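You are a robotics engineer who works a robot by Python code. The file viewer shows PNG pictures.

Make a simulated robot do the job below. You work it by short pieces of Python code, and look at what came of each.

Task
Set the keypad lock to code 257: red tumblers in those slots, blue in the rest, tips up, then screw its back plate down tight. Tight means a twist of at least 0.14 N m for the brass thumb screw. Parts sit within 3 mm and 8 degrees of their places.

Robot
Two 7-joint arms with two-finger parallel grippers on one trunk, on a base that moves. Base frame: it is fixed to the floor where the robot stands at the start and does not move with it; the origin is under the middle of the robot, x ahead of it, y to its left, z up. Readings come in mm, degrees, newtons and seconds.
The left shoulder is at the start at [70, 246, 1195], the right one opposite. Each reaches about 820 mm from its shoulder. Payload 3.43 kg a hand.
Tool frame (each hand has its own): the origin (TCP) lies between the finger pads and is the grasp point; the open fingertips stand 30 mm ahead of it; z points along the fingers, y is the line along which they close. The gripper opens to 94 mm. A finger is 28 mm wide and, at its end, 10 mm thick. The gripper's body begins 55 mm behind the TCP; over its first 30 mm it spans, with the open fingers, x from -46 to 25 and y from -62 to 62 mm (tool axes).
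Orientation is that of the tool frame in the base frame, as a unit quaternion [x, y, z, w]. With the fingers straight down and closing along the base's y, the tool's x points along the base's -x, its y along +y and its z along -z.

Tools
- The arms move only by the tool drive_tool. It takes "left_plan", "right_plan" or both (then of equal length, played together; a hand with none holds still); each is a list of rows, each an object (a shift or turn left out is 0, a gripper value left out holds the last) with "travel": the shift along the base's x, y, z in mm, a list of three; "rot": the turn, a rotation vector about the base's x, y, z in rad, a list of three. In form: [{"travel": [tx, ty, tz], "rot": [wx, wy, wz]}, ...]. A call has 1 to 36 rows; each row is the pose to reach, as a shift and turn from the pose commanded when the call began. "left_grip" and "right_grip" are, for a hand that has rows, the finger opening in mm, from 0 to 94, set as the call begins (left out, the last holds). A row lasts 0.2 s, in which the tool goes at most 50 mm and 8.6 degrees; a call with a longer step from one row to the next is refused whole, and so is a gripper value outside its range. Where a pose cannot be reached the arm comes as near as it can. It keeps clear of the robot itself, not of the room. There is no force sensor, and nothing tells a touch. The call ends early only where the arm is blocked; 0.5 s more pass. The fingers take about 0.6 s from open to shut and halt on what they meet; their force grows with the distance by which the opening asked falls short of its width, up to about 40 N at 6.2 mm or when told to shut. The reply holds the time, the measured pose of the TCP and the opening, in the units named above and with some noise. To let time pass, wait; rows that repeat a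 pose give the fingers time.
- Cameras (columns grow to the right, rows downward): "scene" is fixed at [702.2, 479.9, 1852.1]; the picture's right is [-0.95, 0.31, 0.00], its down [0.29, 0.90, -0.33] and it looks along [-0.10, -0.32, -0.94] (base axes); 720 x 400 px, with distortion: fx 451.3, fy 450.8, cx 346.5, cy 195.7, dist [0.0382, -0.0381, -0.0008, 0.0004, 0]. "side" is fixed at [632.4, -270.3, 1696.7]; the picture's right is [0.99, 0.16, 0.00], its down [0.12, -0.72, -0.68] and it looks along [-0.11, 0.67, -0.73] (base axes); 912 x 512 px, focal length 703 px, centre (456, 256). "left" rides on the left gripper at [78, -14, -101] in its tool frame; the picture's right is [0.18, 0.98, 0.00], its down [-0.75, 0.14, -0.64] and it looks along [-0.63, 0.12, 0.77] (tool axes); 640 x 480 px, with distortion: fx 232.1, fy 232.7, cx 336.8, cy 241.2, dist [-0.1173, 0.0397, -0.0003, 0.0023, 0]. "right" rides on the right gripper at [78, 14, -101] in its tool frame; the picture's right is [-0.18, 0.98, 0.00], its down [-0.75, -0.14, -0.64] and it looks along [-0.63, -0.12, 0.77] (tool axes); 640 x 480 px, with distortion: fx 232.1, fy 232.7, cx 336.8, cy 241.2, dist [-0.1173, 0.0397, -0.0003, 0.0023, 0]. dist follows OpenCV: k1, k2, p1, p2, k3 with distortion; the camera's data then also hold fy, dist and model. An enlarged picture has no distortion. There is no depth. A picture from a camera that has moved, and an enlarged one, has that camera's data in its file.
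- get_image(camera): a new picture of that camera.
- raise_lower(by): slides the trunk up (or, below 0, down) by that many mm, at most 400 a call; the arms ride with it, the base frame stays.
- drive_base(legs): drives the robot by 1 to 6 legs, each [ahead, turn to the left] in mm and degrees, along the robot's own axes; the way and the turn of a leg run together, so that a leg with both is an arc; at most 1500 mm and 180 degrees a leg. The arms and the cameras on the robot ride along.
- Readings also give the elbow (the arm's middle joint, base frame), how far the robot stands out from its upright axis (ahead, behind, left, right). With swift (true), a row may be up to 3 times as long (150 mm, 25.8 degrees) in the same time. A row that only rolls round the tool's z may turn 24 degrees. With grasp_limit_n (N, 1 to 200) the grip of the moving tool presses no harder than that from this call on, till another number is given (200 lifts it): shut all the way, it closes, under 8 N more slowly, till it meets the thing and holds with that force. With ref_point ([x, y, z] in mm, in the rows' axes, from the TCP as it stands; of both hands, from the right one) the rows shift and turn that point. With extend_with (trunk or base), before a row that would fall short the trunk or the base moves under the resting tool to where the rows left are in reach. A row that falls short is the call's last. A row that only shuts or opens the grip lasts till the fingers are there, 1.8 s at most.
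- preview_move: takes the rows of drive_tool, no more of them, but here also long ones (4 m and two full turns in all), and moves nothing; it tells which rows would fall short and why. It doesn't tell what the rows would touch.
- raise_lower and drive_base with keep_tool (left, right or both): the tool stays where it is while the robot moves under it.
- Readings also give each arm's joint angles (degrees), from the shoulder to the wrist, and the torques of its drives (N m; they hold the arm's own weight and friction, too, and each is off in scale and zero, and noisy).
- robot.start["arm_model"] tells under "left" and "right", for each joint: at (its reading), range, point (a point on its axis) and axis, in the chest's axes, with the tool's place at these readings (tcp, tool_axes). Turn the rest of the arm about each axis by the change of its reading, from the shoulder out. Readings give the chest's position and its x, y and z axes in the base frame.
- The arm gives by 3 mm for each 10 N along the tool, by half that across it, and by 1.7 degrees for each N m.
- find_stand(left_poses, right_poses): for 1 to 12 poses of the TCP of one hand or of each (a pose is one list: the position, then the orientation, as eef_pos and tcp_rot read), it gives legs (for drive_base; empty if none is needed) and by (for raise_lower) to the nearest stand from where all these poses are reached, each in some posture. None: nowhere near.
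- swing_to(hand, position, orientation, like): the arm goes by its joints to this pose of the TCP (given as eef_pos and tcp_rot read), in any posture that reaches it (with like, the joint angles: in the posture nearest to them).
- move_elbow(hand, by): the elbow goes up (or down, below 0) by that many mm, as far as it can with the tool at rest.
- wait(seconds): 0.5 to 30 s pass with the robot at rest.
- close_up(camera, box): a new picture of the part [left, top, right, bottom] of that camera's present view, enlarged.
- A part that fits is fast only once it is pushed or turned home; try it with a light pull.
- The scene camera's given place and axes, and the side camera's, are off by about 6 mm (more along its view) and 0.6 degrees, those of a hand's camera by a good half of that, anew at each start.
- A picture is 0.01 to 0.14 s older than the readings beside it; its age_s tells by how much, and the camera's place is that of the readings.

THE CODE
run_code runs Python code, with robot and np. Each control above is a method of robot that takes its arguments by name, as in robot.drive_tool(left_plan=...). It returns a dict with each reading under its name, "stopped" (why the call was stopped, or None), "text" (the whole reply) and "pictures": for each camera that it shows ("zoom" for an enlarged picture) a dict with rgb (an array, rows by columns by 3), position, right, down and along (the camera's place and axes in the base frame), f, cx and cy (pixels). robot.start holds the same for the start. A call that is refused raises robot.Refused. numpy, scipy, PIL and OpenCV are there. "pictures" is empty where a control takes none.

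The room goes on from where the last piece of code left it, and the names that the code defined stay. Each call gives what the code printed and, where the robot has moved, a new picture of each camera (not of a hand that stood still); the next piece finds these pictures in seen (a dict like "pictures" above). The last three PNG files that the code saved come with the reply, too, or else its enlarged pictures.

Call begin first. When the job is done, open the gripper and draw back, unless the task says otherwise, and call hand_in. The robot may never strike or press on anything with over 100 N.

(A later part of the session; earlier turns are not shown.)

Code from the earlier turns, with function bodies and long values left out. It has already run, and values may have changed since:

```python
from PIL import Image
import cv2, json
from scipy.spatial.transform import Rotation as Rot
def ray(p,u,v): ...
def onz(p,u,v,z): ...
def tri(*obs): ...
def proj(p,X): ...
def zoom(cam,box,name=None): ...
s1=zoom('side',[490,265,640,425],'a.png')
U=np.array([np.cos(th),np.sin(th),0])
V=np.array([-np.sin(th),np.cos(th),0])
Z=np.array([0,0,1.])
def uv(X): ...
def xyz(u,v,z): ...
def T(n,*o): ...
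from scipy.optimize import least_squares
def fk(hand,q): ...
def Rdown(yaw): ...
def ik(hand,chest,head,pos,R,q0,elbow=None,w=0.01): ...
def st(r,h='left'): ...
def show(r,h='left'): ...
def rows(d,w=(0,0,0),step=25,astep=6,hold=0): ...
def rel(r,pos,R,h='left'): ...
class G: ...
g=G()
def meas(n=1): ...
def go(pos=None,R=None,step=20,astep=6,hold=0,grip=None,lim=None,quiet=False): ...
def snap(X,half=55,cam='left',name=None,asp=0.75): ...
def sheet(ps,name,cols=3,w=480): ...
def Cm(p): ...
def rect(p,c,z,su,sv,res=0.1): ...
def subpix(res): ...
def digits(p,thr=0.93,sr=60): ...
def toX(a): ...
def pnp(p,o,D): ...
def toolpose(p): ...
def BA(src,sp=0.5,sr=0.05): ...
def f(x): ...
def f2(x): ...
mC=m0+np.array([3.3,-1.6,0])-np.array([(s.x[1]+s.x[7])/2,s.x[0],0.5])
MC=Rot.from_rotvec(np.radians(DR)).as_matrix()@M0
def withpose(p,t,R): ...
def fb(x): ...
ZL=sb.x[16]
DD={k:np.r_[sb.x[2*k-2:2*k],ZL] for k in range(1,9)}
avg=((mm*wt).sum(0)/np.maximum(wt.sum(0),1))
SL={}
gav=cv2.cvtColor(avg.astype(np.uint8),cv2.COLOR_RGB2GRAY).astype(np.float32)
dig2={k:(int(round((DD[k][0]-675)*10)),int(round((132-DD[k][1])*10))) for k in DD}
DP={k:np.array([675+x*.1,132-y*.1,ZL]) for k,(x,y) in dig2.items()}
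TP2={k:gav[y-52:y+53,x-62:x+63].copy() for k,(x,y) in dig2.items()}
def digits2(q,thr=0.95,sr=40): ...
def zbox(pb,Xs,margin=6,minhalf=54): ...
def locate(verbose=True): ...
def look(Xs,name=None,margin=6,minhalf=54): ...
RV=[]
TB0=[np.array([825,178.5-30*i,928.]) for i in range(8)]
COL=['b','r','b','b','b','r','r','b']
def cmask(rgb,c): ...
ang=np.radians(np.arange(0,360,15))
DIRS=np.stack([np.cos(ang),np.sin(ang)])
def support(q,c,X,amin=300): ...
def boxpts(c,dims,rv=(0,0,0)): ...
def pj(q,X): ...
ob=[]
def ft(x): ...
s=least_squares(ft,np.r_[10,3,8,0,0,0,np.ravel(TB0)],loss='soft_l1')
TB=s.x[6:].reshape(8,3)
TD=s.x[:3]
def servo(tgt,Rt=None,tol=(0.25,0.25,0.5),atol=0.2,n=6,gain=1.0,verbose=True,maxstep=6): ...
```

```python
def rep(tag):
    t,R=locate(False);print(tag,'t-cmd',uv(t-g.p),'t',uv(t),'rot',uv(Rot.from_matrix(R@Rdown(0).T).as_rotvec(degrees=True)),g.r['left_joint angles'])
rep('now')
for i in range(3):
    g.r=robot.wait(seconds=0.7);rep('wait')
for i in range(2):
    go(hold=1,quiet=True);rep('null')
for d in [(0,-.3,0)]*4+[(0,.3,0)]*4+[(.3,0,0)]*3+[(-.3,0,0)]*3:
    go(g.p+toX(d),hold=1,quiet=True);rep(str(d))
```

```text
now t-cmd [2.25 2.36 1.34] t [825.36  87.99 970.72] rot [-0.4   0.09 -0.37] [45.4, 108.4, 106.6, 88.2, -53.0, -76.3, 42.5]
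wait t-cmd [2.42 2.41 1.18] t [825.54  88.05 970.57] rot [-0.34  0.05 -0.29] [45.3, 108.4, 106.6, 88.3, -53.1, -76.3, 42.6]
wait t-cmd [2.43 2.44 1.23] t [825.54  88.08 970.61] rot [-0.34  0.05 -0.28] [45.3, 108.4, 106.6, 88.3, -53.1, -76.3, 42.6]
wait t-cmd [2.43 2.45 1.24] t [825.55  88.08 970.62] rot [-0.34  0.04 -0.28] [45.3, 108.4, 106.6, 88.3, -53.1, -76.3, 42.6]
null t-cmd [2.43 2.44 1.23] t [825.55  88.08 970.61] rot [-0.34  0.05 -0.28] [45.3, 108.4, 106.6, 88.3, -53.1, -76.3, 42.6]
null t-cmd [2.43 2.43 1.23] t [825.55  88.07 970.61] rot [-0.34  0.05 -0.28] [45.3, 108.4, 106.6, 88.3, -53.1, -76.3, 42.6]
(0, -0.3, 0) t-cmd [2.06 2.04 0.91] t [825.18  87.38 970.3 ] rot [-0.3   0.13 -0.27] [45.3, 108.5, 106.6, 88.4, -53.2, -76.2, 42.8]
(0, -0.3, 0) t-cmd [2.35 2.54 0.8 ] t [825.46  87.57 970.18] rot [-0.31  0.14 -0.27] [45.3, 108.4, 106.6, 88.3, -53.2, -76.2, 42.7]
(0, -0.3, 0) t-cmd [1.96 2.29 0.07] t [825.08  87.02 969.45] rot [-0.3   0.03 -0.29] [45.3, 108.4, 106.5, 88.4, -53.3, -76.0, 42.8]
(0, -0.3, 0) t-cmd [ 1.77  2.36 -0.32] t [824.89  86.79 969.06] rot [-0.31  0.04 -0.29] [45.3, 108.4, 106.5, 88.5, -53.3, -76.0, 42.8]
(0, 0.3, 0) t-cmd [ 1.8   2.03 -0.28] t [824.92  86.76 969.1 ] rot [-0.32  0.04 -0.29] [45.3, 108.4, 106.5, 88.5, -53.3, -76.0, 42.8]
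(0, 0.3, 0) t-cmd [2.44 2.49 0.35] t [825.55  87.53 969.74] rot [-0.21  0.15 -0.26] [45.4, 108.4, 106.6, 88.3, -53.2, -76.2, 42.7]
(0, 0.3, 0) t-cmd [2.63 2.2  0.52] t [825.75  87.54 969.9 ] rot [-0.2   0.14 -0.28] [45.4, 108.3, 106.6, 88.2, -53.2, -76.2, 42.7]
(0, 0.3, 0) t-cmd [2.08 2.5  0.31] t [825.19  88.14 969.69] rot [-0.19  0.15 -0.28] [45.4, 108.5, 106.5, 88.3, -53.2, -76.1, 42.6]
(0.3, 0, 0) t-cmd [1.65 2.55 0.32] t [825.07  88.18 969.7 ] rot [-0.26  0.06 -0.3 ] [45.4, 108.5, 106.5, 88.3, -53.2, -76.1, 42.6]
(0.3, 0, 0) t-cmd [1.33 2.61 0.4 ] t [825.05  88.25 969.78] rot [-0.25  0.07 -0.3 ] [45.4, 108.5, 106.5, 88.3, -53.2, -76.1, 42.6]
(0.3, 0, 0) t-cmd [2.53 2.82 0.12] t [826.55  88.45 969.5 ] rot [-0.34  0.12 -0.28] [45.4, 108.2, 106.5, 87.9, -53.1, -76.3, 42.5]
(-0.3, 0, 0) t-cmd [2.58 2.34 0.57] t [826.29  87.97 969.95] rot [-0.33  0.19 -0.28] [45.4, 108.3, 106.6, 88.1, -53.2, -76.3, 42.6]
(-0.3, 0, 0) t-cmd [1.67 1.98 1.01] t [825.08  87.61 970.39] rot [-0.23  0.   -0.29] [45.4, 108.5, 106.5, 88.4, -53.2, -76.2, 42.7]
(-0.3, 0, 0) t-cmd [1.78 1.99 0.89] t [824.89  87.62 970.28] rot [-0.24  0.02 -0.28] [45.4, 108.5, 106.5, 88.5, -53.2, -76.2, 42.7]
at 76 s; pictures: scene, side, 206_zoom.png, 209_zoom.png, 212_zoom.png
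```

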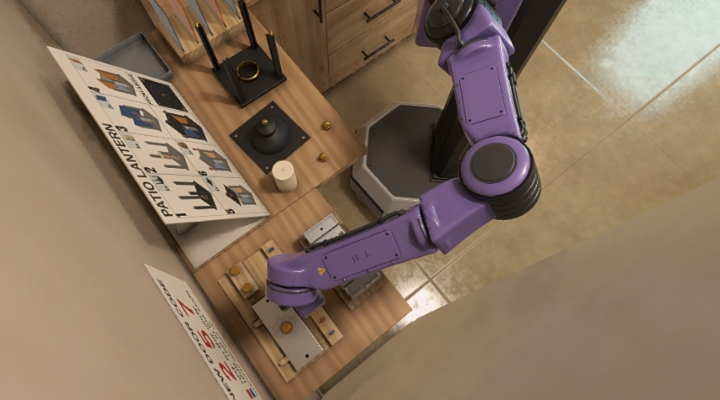

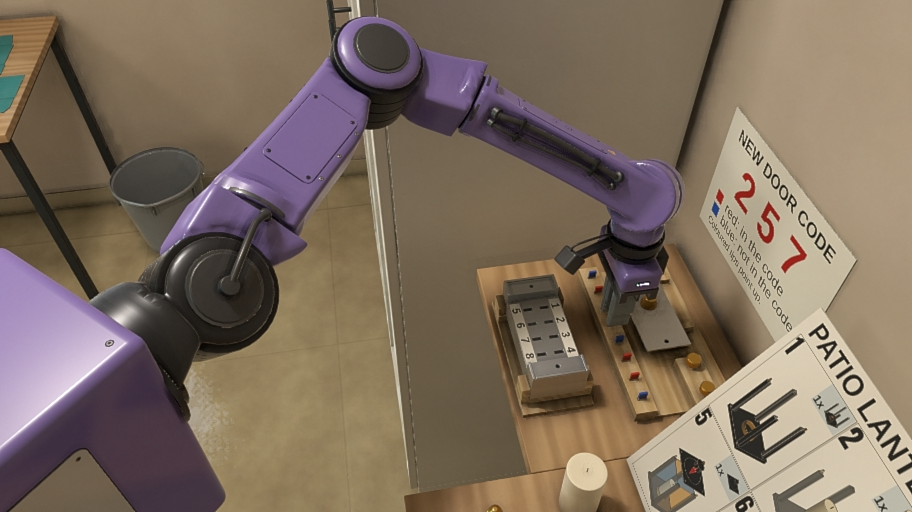

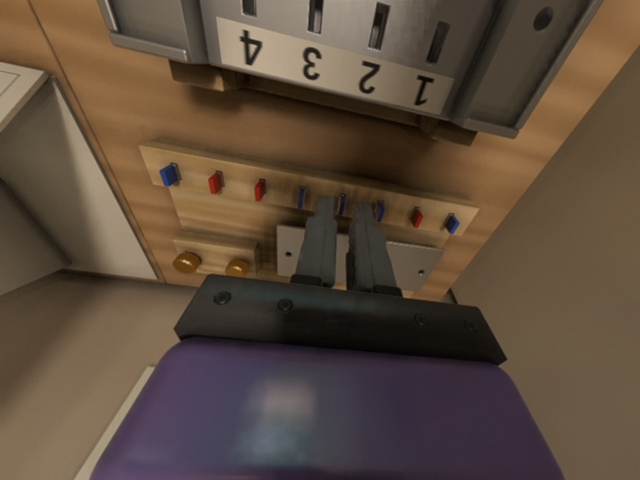

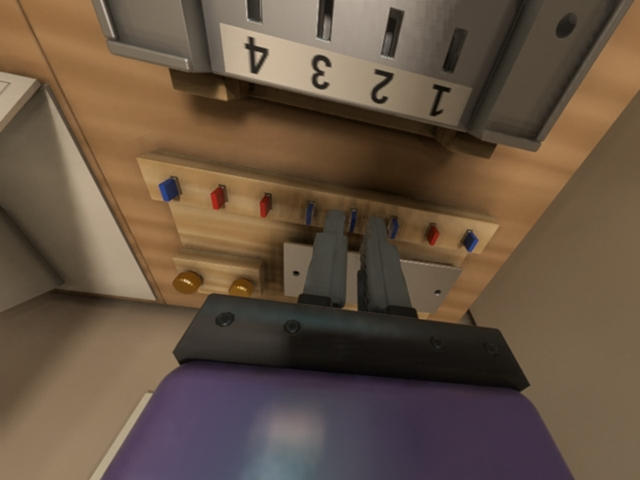

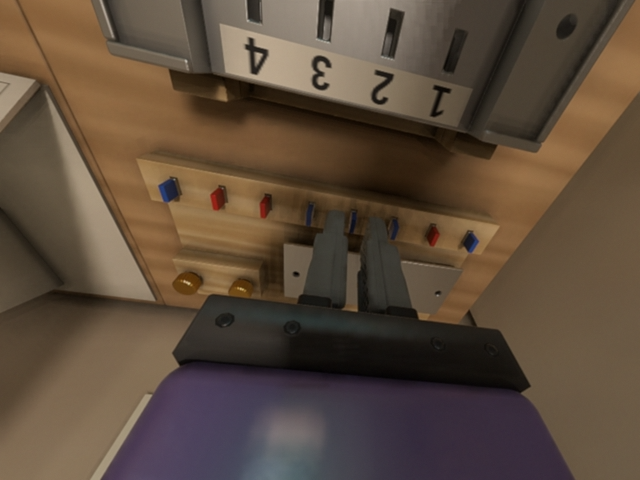

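```python
def inview(pb,X):
    c=(np.atleast_2d(X)-pb['position'])@Cm(pb);ok=(c[:,2]>0)&(np.hypot(c[:,0],c[:,1])<1.9*c[:,2])
    px=proj(pb,X);return ok&(px[:,0]>0)&(px[:,0]<640)&(px[:,1]>0)&(px[:,1]<480)
def locate(verbose=True):
    pb=robot.get_image(camera='left')['pictures']['left'];t,R=toolpose(pb);qb=withpose(pb,t,R)
    Xs=[]
    for k in DP:
        c=np.array([toX(DP[k]+[a*8,b*7,0]) for a in(-1,1) for b in(-1,1)])
        if inview(qb,c).all(): Xs+=list(c)
    if len(Xs)<8: g.t,g.Rt,g.pb=t,R,qb;g.ok=False;print('no digits in view');return t,R
    box=zbox(qb,np.array(Xs),3)
    p=robot.close_up(camera='left',box=box)['pictures']['zoom']
    c=pj(withpose(p,t,R),np.array(Xs))
    if c.min()<0 or c[:,0].max()>640 or c[:,1].max()>480:
        p=robot.close_up(camera='left',box=zbox(qb,np.array(Xs),25))['pictures']['zoom']
    t,R=toolpose(p);t1,R1=t,R
    for it in range(2):
        o=digits2(withpose(p,t1,R1),thr=0.9 if it==0 else 0.95)
        if len(o)<2: print('locate failed',list(o));g.t,g.Rt,g.pb,g.lz=t,R,qb,p;g.ok=False;return t,R
        Xs=np.array([toX(DP[k]) for k in o]);xs=np.array([o[k] for k in o])
        def f(y):
            Rr=Rot.from_rotvec(np.radians(y[3:])).as_matrix()@R;c=(Xs-t-y[:3]-Rr@mC)@(Rr@MC)
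            return np.r_[(c[:,:2]/c[:,2:]*p['f']+[p['cx'],p['cy']]-xs).ravel()/0.1,y[:3]/0.8,y[3:]/0.05]
        s=least_squares(f,np.zeros(6),loss='soft_l1');y=s.x
        t1,R1=t+y[:3],Rot.from_rotvec(np.radians(y[3:])).as_matrix()@R
    g.t,g.Rt=t1,R1;g.pb=withpose(pb,t1,R1);g.lz=withpose(p,t1,R1);g.ok=True;g.nd=len(o)
    if verbose: print('loc',uv(t1),'rot',uv(Rot.from_matrix(R1@Rdown(0).T).as_rotvec(degrees=True)),'n',len(o),'rms',round(np.sqrt(np.mean(s.fun[:-6]**2))*.1,2),'corr',uv(y[:3]),'cmd',uv(g.p),'f',p['f'])
    return t1,R1
def servo(tgt,Rt=None,tol=(0.3,0.3,0.5),atol=0.35,n=8,gain=0.7,verbose=False,maxstep=6,pt=(0,0,0)):
    """bring tool point pt (tool axes) to tgt (u,v,z)"""
    Rt=Rdown(0) if Rt is None else Rt
    for i in range(n+1):
        t,R=locate(False);e=np.array(tgt,float)-uv(t+R@np.array(pt,float));w=Rot.from_matrix(Rt@R.T).as_rotvec()
        done=(np.abs(e)<=tol).all() and np.degrees(np.linalg.norm(w))<atol
        if verbose or done or i==n: print('  servo',i,'err',e,'ang',uv(np.degrees(w)),'ok' if g.ok else 'NOLOC')
        if not g.ok: return False
        if done: return True
        if i==n: return False
        e=np.clip(e,-maxstep,maxstep);k=np.where(np.abs(e)>1.5,0.9,gain)
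        go(g.p+toX(k*e),Rot.from_rotvec(w*0.6*(np.degrees(np.linalg.norm(w))>0.2)).as_matrix()@g.R,hold=1,quiet=True)
def tipfit(q,i):
    s_=support(q,COL[i],toX(TB[i]-[0,0,4]))
    s=least_squares(lambda x:(pj(q,boxpts([x[0],x[1],TB[i,2]],TD))@DIRS).max(0)-s_,TB[i,:2],loss='soft_l1');return s.x,np.abs(s.fun).max()
servo([TB[3,0],TB[3,1],968]);locate()
print(tipfit(look(toX(TB[3])),3),TB[3])
go(g.p+[0,0,-11],hold=1,quiet=True)
servo([TB[3,0],TB[3,1],953])
q=look(toX(TB[3]),'a.png');print(tipfit(q,3))
sp=snap(toX(TB[3]+[-6,-8,12]),half=76,cam='side',name='c.png')
```

```text
  servo 8 err [0.3  0.31 0.15] ang [ 0.2  -0.11  0.19] ok
loc [825.02  86.95 967.85] rot [-0.2   0.11 -0.19] n 4 rms 0.02 corr [ 0.11 -0.41  0.14] cmd [823.11  85.99 966.93] f 614.0
(array([825.15,  87.2 ]), np.float64(0.8467606700833699)) [825.31  87.26 930.5 ]
  servo 2 err [-0.21 -0.08 -0.44] ang [ 0.16 -0.11  0.16] ok
(array([825.16,  87.18]), np.float64(0.9659304772926021))
at 83 s; pictures: scene, left, side, a.png, c.png
```

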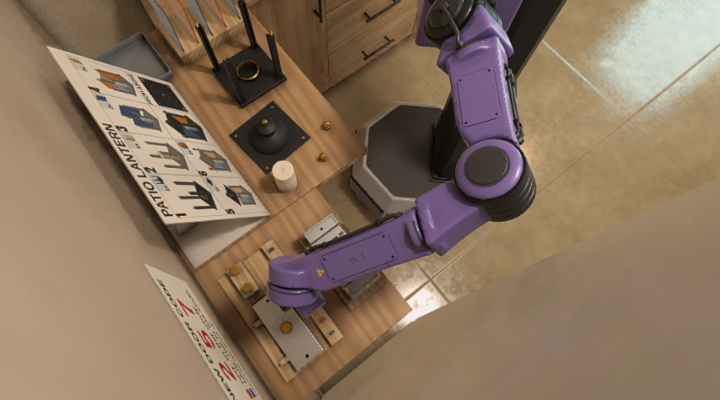

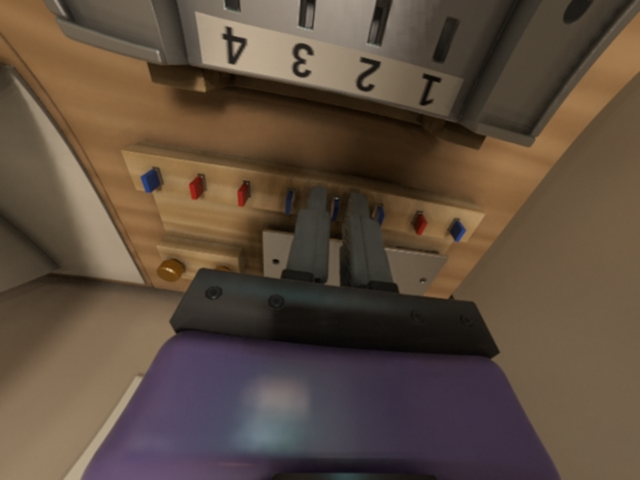

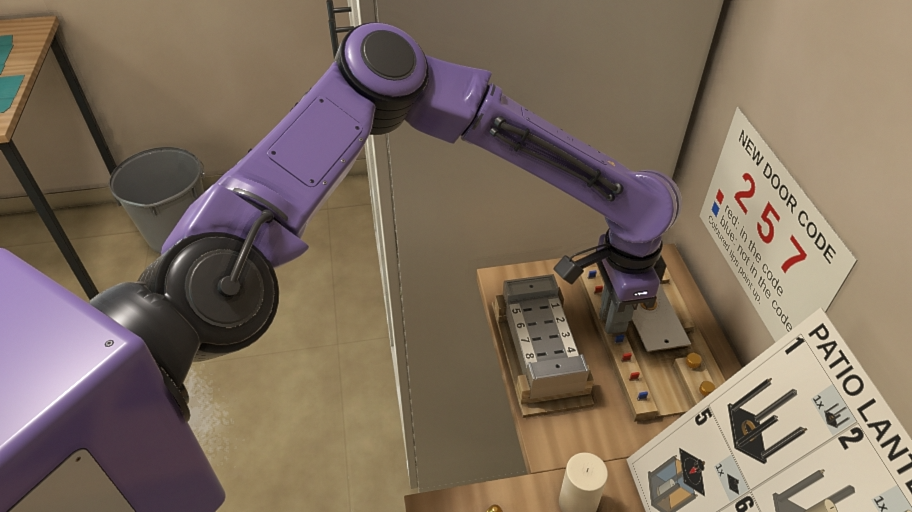

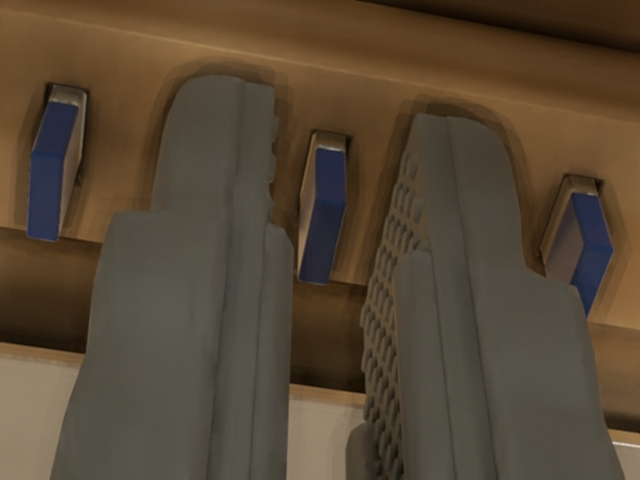

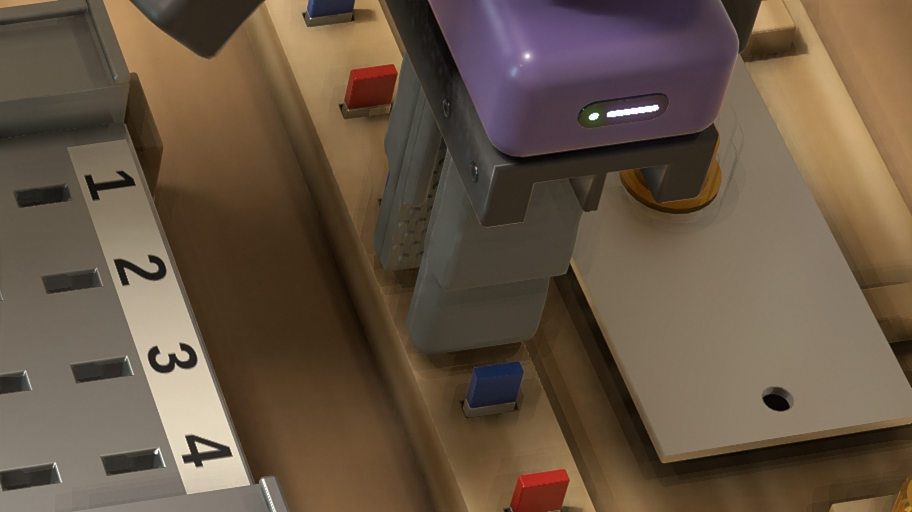

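```python
go(grip=0,lim=15,hold=5);locate();tg,Rg=g.t,g.Rt
q1=look(toX(TB[3]))
for k in range(3):
    go(g.p+[0,0,6],step=3,quiet=True);locate()
go(g.p+[0,0,25],step=8);locate()
q2=look(g.t+[0,0,-38]);sheet([q1,q2],'a.png',cols=2,w=640)
sp=snap(g.t+xyz(-6,-8,-25),half=76,cam='side',name='c.png')
```

```text
left t 84.8 uvz [824.82  86.32 954.1 ] rot [ 0.21 -0.15  0.2 ] grip 2.8 q [45.3, 107.0, 104.9, 87.7, -55.1, -73.6, 42.9] elb [ 533.  172. 1291.] stop None
loc [825.86  87.16 953.69] rot [ 0.09 -0.19  0.27] n 4 rms 0.02 corr [ 0.6  -0.25  0.61] cmd [822.93  86.18 952.77] f 540.8
loc [825.75  87.36 959.19] rot [ 0.08 -0.2   0.3 ] n 4 rms 0.02 corr [ 1.04 -0.67  0.79] cmd [822.93  86.18 958.77] f 565.8
loc [825.52  87.75 965.44] rot [ 0.15 -0.18  0.29] n 4 rms 0.02 corr [-0.97  0.05  1.95] cmd [822.93  86.18 964.77] f 584.0
loc [825.13  87.41 970.56] rot [ 0.07 -0.2   0.27] n 4 rms 0.02 corr [-1.53 -1.57  0.37] cmd [822.93  86.18 970.77] f 614.0
left t 88.8 uvz [824.9   88.63 996.4 ] rot [ 0.21 -0.15  0.2 ] grip 2.8 q [46.8, 110.6, 108.6, 89.8, -52.2, -80.3, 45.1] elb [ 523.  180. 1305.] stop None
loc [824.96  88.88 995.84] rot [ 0.08 -0.11  0.27] n 4 rms 0.01 corr [0.28 0.49 0.27] cmd [822.93  86.18 995.77] f 733.4
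at 89 s; pictures: scene, left, side, a.png, c.png
```

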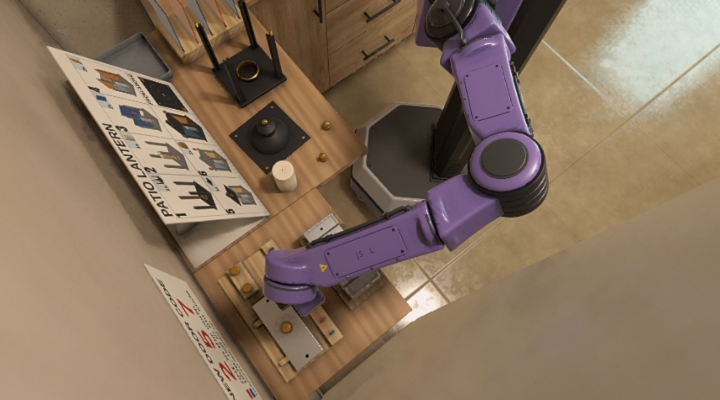

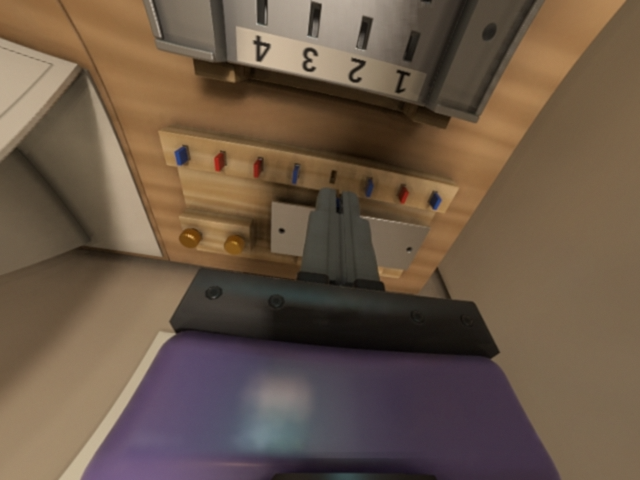

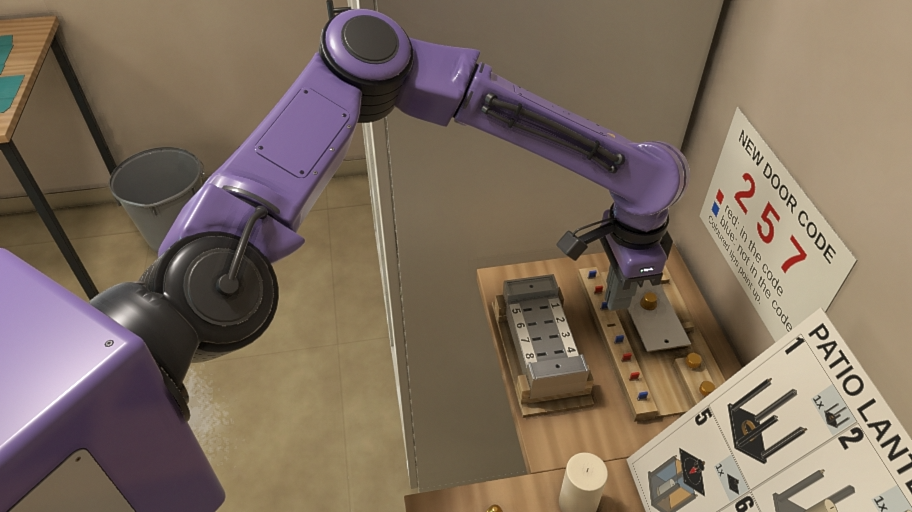

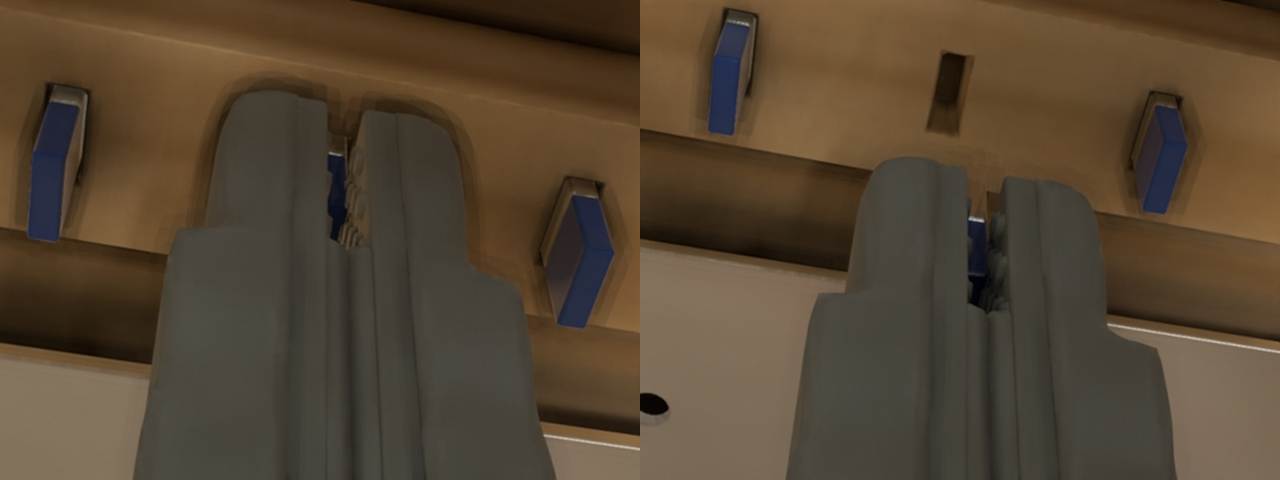

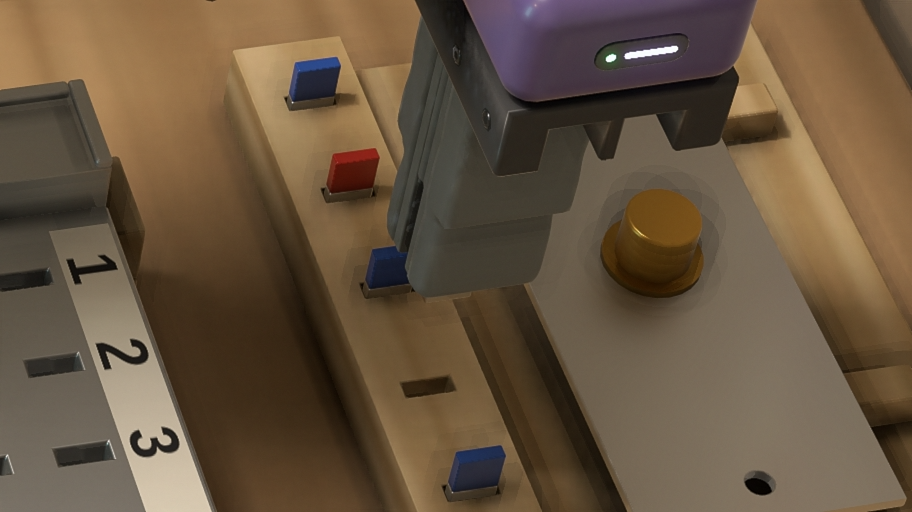

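```python
def toolray(q,a,b):
    o,d=ray(q,a,b);return q['Rt'].T@(o-q['t']),q['Rt'].T@d
def atx(q,a,b,x):
    o,d=toolray(q,a,b);return o+d*(x-o[0])/d[0]
print('top centre in tool at grasp',Rg.T@(toX([825.16,87.18,930.5])-tg))
print('boundary q1',atx(q1,338,152,5.9),'q2',atx(q2,337,216,5.9),'bottom',atx(q2,339,193,5.9))
go(xyz(790,80,1030),hold=1,quiet=True);locate()
Rt_=Rot.from_rotvec(-np.radians(25)*U).as_matrix()@Rdown(0)
print(uv(Rt_[:,2]))
go(xyz(790,50,1025),Rt_,hold=1);locate()
sp=snap(g.t+g.Rt@np.array([0,0,30.]),half=76,cam='side',name='c.png')
q3=look(g.t+g.Rt@np.array([0,0,30.]),'a.png')
```

```text
top centre in tool at grasp [ 0.77 -0.01 23.19]
boundary q1 [ 5.9   0.72 34.43] q2 [ 5.9   0.62 34.82] bottom [ 5.9  0.9 40.3]
loc [ 792.6    79.98 1031.46] rot [ 0.12 -0.16  0.29] n 6 rms 0.02 corr [-0.39  0.31  0.13] cmd [ 790.   80. 1030.] f 700.2
[ 0.   -0.42 -0.91]
left t 91.4 uvz [ 792.55   51.81 1025.6 ] rot [-25.21  -0.01   0.21] grip 2.8 q [60.2, 118.2, 97.5, 93.9, -28.9, -76.5, 29.1] elb [ 480.  200. 1305.] stop None
loc [ 793.02   53.26 1025.55] rot [-25.24   0.06   0.24] n 8 rms 0.05 corr [-0.99  0.35  0.03] cmd [ 790.   50. 1025.] f 583.0
at 91 s; pictures: scene, left, side, c.png, a.png
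```

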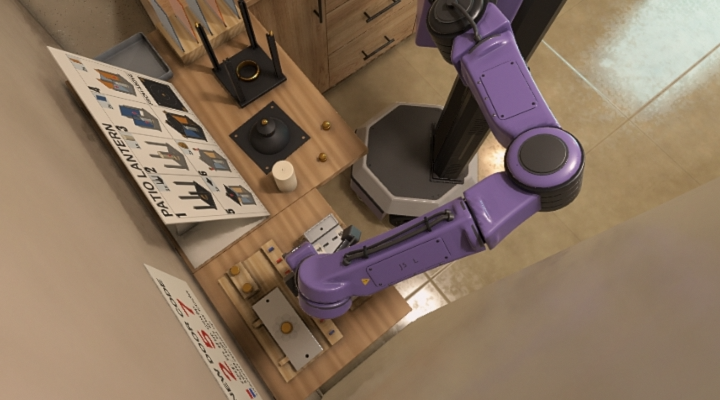

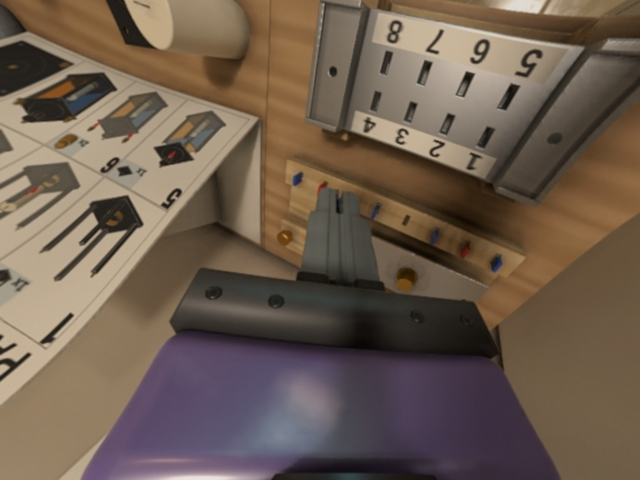

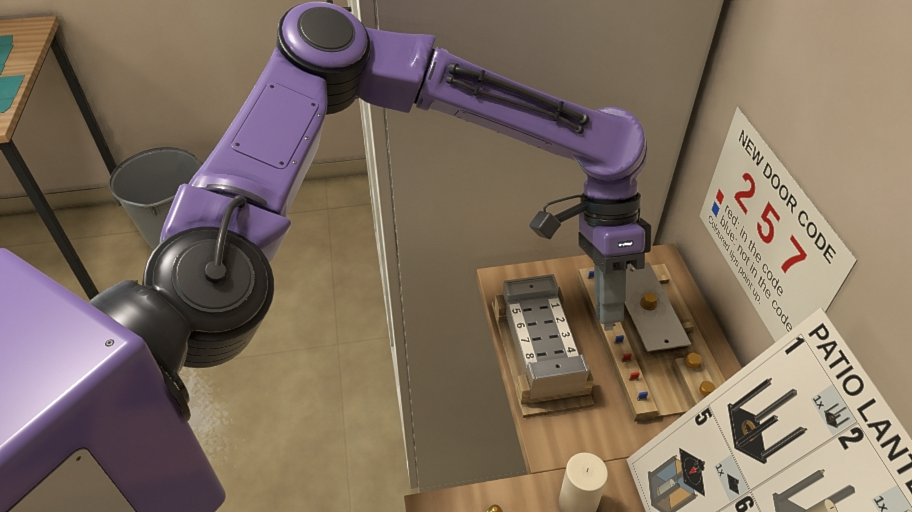

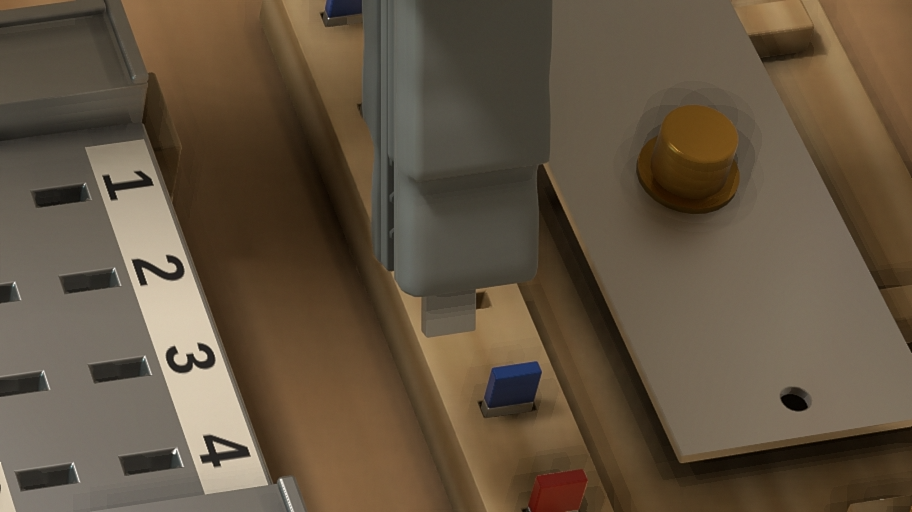

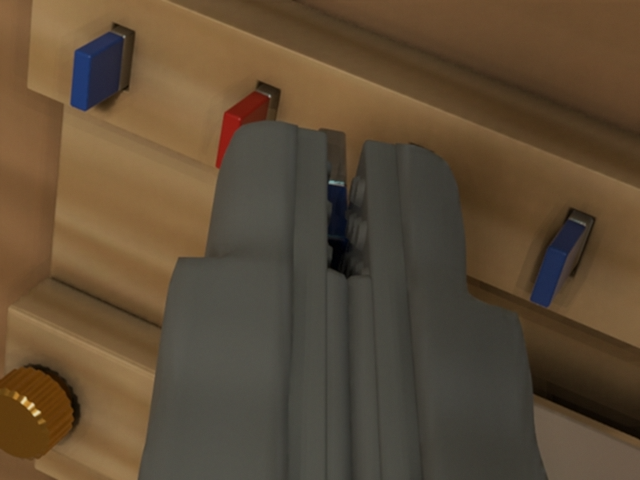

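```python
print(atx(q3,320,128,6.0),atx(q3,345,131,6.0),atx(q3,337,181,6.0))
# calibrate side camera: slots in s1 zoom, tumbler tops
so=[(s1,SL[k],px) for k,px in {1:(388,135),2:(404,181),3:(420,229),4:(437,277),5:(336,142),6:(351,188),7:(366,236),8:(381,285)}.items()]
so+=[(sp,SL[k],px) for k,px in {1:(61,195),2:(90,281),3:(120,370),4:(150,462),8:(48,477)}.items()]*2
so+=[(sp,TB[4],(516,368)),(sp,TB[5],(561,475))]*2
so+=[(s1,TB[i],px) for i,px in enumerate([(544,20.5),(564,69.5),(585,120),(607,173.5),(630,228.5),(654,286),(680,346),(706,409)])]
def adj(p,x):
    q=dict(p);C=Rot.from_rotvec(np.radians(x[3:])).as_matrix()@Cm(p);q['position']=p['position']+x[:3];q['right'],q['down'],q['along']=C.T;return q
s=least_squares(lambda x:np.r_[np.concatenate([pj(adj(p,x),toX(X)[None])[0]-px for p,X,px in so]),x[:3]/10,x[3:]/1],np.zeros(6));XS=s.x;print(XS,s.fun.round(1))
spa=adj(sp,XS);spa['t'],spa['Rt']=g.t,g.Rt
def aty(q,a,b,y):
    o,d=toolray(q,a,b);return o+d*(y-o[1])/d[1]
print(aty(spa,425,337,-1.5),aty(spa,475,331,-1.5))
```

```text
[ 6.   -1.4  46.51] [ 6.    1.67 46.88] [ 6.    0.59 34.46]
[ 0.39 -2.15  4.32  0.01  0.14 -0.32] [ 1.   0.8  0.5  0.3  0.5 -0.5  0.2  0.4  0.8  1.3  0.4  1.1  0.5  0.5  1.2  0.7 -0.7  0.6 -0.6 -0.1 -0.5 -0.6  0.7 -1.  -0.3 -0.3 -0.7  0.6 -0.6
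 -0.1 -0.5 -0.6  0.7 -1.  -0.3 -0.3 -1.1  0.3 -1.   1.4 -1.1  0.3 -1.   1.4  0.1 -1.1  1.  -1.3  1.  -0.4  1.2 -0.9  1.4 -0.6  1.5 -0.4  1.  -0.2
  1.  -0.7  0.  -0.2  0.4  0.   0.1 -0.3]
[ 5.91 -1.5  46.73] [-5.18 -1.5  47.13]
at 91 s; pictures: none, as the robot has not moved
```

```python
PT=np.array([0.5,0.1,46.8])
k=3
go(xyz(SL[k][0]-2,SL[k][1]-1,1020),Rot.from_rotvec(np.radians(-0.1)*Z).as_matrix()@g.R if 0 else Rot.from_rotvec(np.radians(25)*U).as_matrix()@g.R,hold=1)
go(g.p+[0,0,-15],hold=1,quiet=True)
RL=Rdown(-0.15)
servo(SL[k]+[0,0,2.5],RL,pt=PT,verbose=True)
q=look(toX(SL[k]),'a.png')
sp=snap(toX(SL[k]),half=76,cam='side',name='c.png')
```

```text
left t 93.1 uvz [ 732.04   59.77 1020.2 ] rot [-0.3   0.28  0.31] grip 2.8 q [45.1, 127.4, 107.9, 114.9, -52.4, -73.2, 51.3] elb [ 460.  187. 1358.] stop None
  servo 0 err [ 0.67 -0.69 -6.49] ang [ 0.39 -0.26 -0.43] ok
  servo 1 err [ 0.25 -0.75 -0.79] ang [0.04 0.04 0.11] ok
  servo 2 err [ 0.54 -0.1   0.7 ] ang [-0.    0.08  0.07] ok
  servo 3 err [-0.32 -1.08 -0.78] ang [-0.02  0.08  0.09] ok
  servo 4 err [-0.35  0.35 -0.86] ang [-0.02  0.04  0.1 ] ok
  servo 5 err [ 0.6   0.65 -0.67] ang [0.03 0.06 0.09] ok
  servo 6 err [ 0.22 -0.09 -0.56] ang [0.04 0.06 0.08] ok
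  servo 7 err [ 0.08 -0.07  0.55] ang [0.01 0.06 0.07] ok
  servo 8 err [ 0.12 -0.14  0.72] ang [-0.    0.05  0.08] ok
at 99 s; pictures: scene, left, side, a.png, c.png
```

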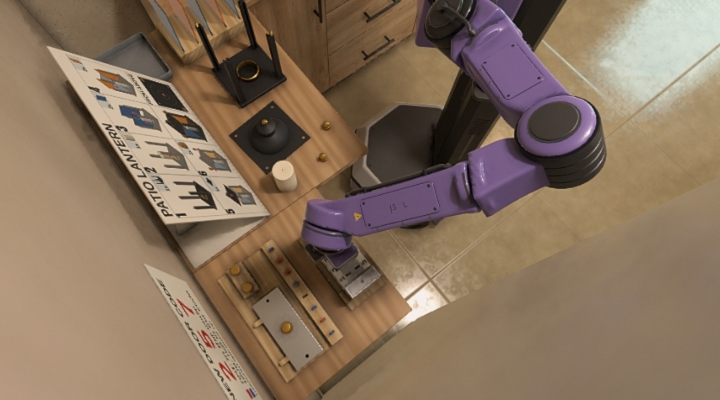

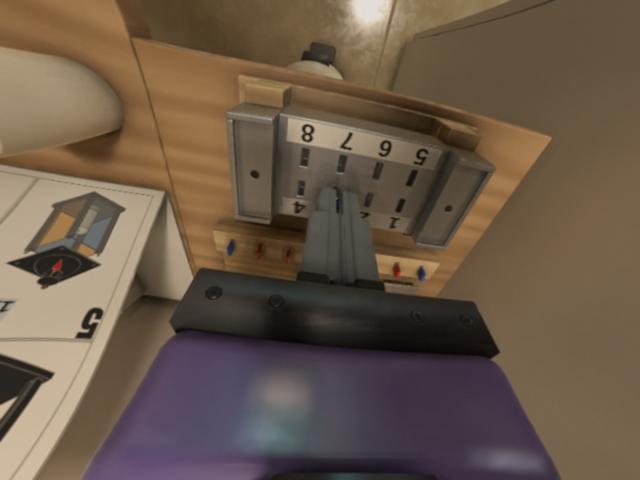

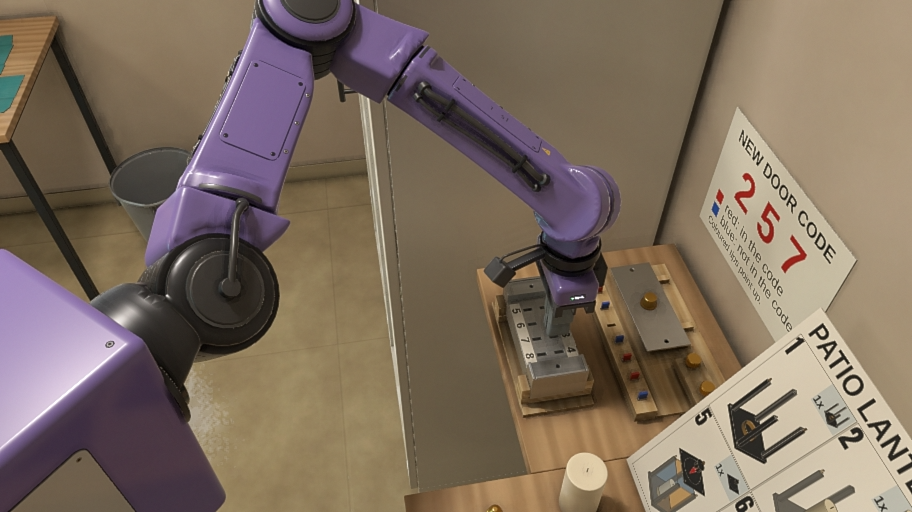

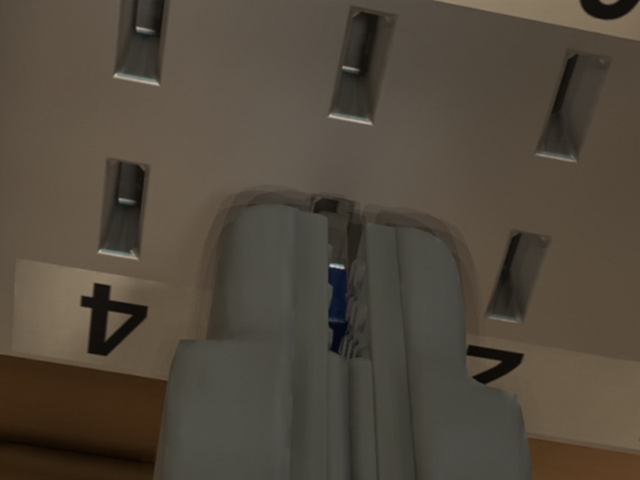

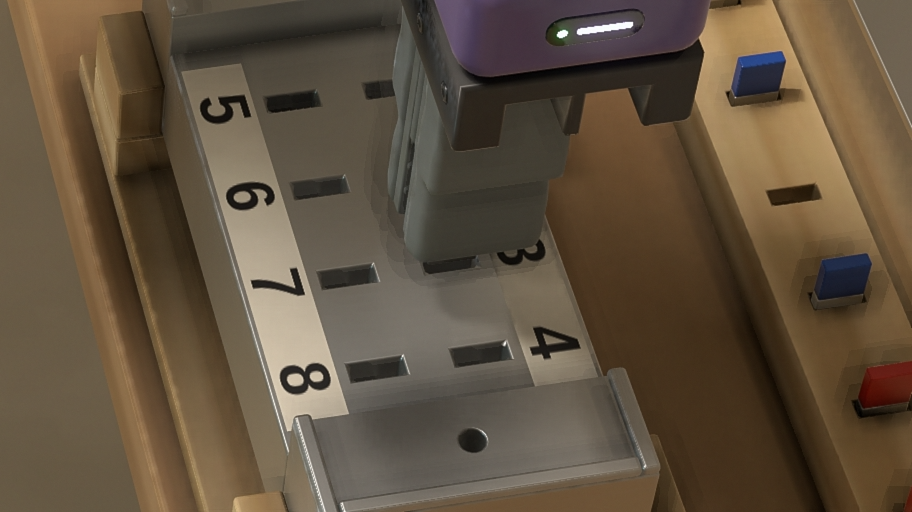

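```python
def boundary(c,x=6.0):
    """tool z of the colour boundary on the held tumbler's front edge"""
    q=look(g.t+g.Rt@np.array([6,0,34.]));zs=np.arange(26,44,0.05)
    m=cmask(q['rgb'],c).astype(np.float32);acc=0
    for y in (0.4,0.7,1.0):
        px=pj(q,g.t+np.c_[np.full_like(zs,x),np.full_like(zs,y),zs]@g.Rt.T).astype(np.float32)
        acc=acc+cv2.remap(m,px[None,:,0],px[None,:,1],cv2.INTER_LINEAR)[0]/3
    i=np.nonzero(acc>0.5)[0];return (round(float(zs[i.max()]),2) if len(i) else None),q
def descend(k,c,PT,steps,lagmax=1.8):
    locate(False);lag0=(g.t-g.p)[2];b0,q=boundary(c)
    for dz in steps:
        e=SL[k]-uv(g.t+g.Rt@PT);d=np.clip(0.5*e,-.5,.5);d[2]=-dz
        go(g.p+toX(d),step=1.5,quiet=True);locate(False);b,q=boundary(c)
        lag=(g.t-g.p)[2]-lag0;print('  end-slot',uv(g.t+g.Rt@PT)-SL[k],'lag',round(lag,2),'bnd',b,'grip',g.r['left_grip_width'],g.ok)
        if lag>lagmax or b is None or abs(b-b0)>0.8 or not g.ok: print('  STOP');return False,q
    return True,q
ok,q=descend(3,'b',PT,[2,2,2,2,2,2]);Image.fromarray(q['rgb']).save('a.png')
sp=snap(toX(SL[k]),half=76,cam='side',name='c.png')
```

```text
end-slot [1.44 0.41 0.75] lag 0.96 bnd 33.45 grip 2.8 True
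  end-slot [ 0.6  -0.36 -1.23] lag 0.99 bnd 33.45 grip 2.8 True
  end-slot [ 0.37 -0.27 -3.35] lag 0.87 bnd 33.4 grip 2.8 True
  end-slot [-0.26  0.08 -5.63] lag 0.58 bnd 33.4 grip 2.8 True
  end-slot [-0.01  0.28 -7.5 ] lag 0.71 bnd 33.4 grip 2.8 True
  end-slot [-0.01  0.29 -8.93] lag 1.28 bnd 33.4 grip 2.8 True
at 103 s; pictures: scene, left, side, a.png, c.png
```

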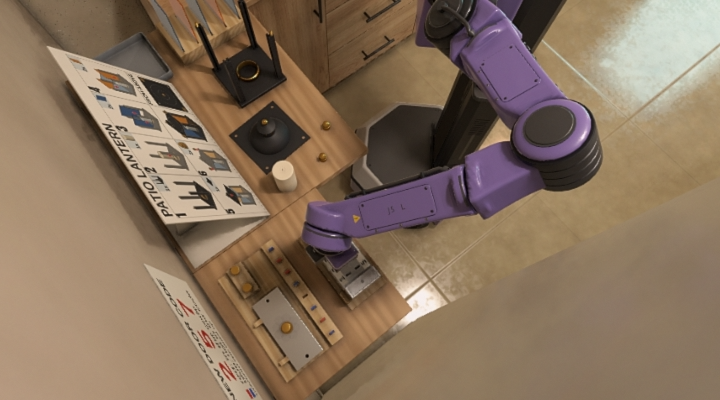

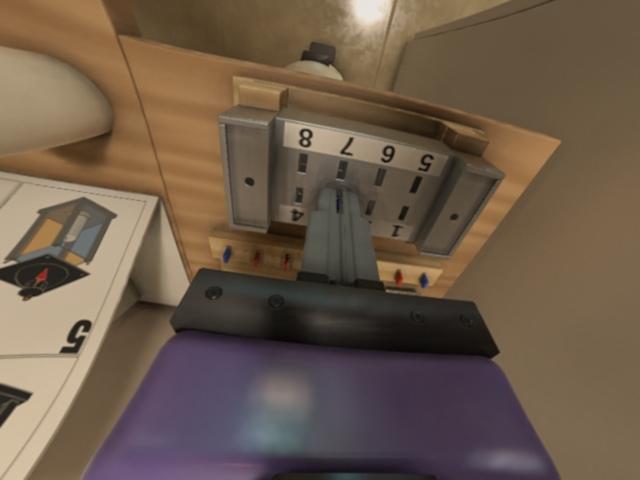

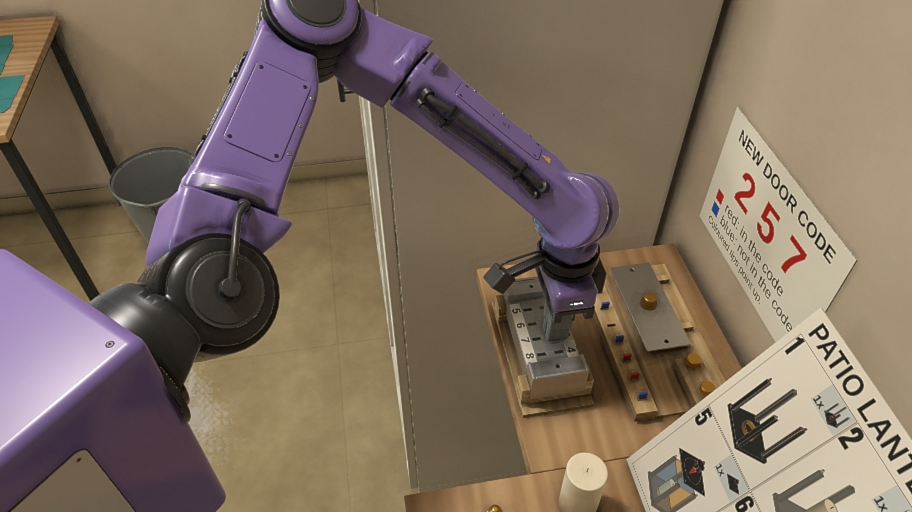

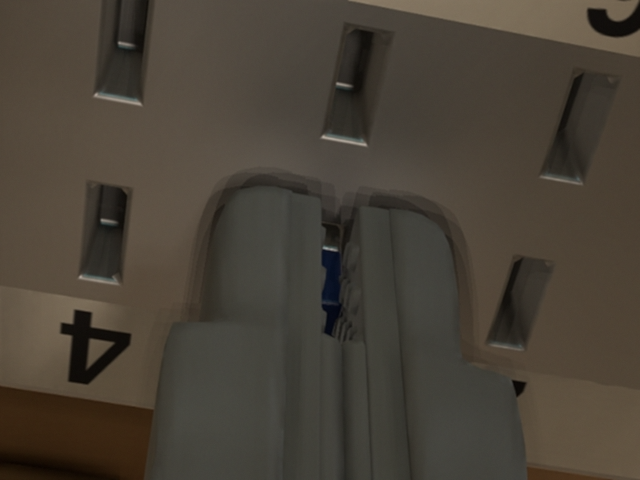

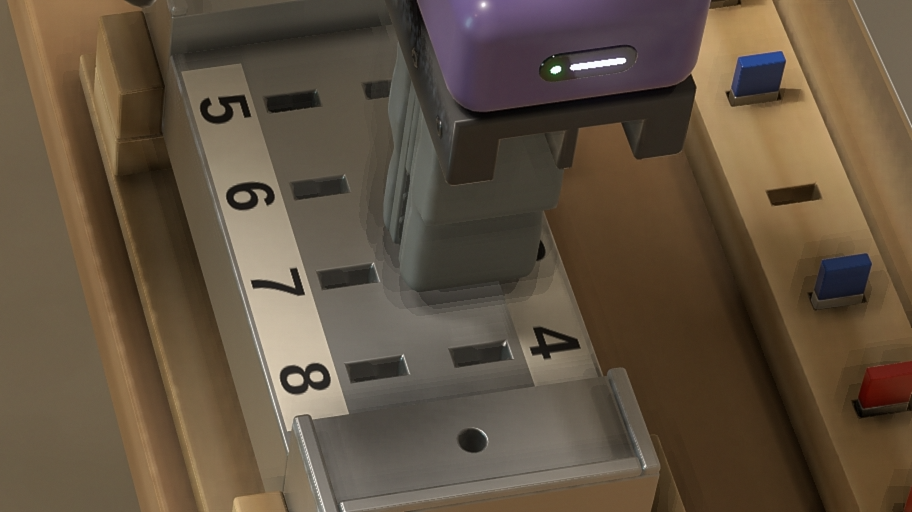

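```python
ok,q=descend(3,'b',PT,[1.5,1.5,1.2,1.2],lagmax=1.0);Image.fromarray(q['rgb']).save('a.png')
```

```text
end-slot [  0.33   0.41 -11.36] lag -0.93 bnd 33.4 grip 2.8 True
  end-slot [ -0.34  -0.24 -12.32] lag -0.39 bnd 33.35 grip 2.8 True
  end-slot [ -0.4   -0.24 -12.92] lag 0.21 bnd 33.75 grip 2.8 True
  end-slot [ -0.39  -0.25 -12.92] lag 1.41 bnd 33.6 grip 2.8 True
  STOP
at 105 s; pictures: scene, left, side, a.png
```

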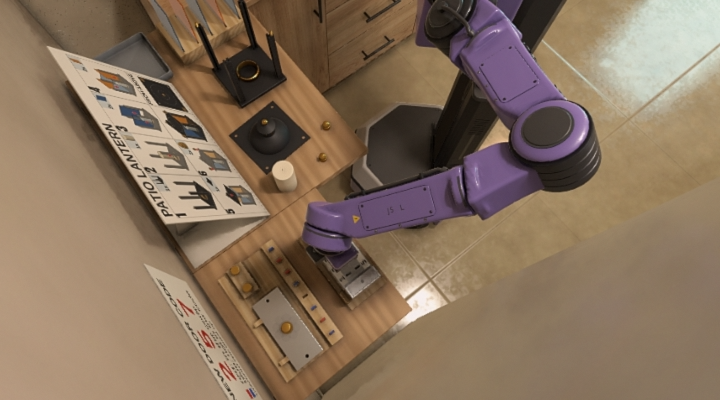

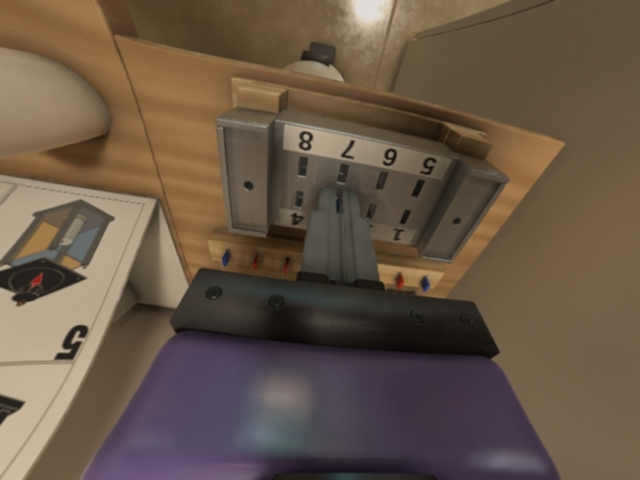

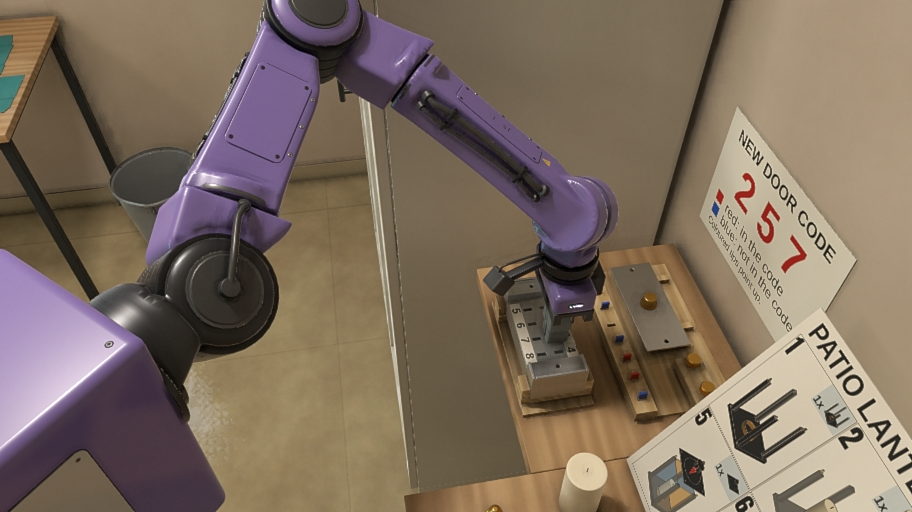

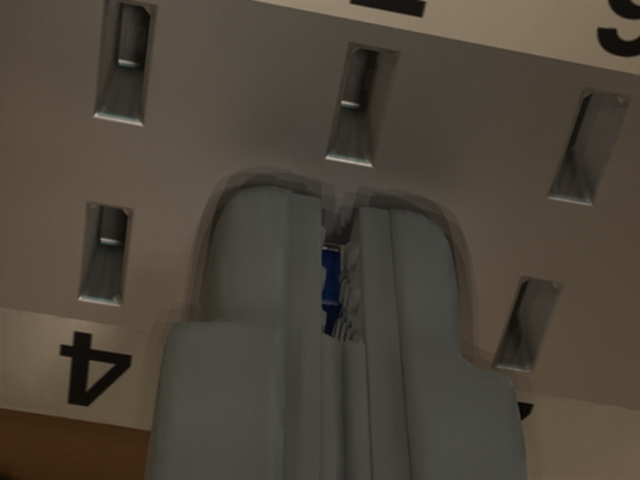

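```python
go(g.p+[0,0,1.0],quiet=True)
go(grip=9,hold=3);go(g.p+[0,0,25],step=6,quiet=True);go(g.p+toX([25,0,10]),hold=1,quiet=True);locate()
def seatfit(k,c,name=None):
    q=look(toX(SL[k]+[0,0,5]),name);s_=support(q,c,toX(SL[k]+[0,0,6]))
    if s_ is None: return None
    s=least_squares(lambda x:(pj(q,boxpts(SL[k]+[x[0],x[1],x[2]],TD,(0,0,0)))@DIRS).max(0)-s_,[0,0,10.7],loss='soft_l1');return s.x,np.abs(s.fun).max().round(1)
print(seatfit(3,'b','a.png'))
sp=snap(toX(SL[k]),half=76,cam='side',name='c.png')
```

```text
left t 106.6 uvz [732.17  58.03 983.4 ] rot [-0.02 -0.11 -0.27] grip 9.0 q [44.6, 123.6, 103.6, 114.2, -58.5, -67.4, 51.2] elb [ 475.  188. 1347.] stop None
loc [ 756.62   59.17 1017.91] rot [ 0.01 -0.07 -0.23] n 8 rms 0.02 corr [-0.5   0.5   0.42] cmd [ 755.13   57.18 1016.51] f 777.8
(array([-1.72, -0.55, 14.76]), np.float64(1.7))
at 109 s; pictures: scene, left, side, a.png, c.png
```

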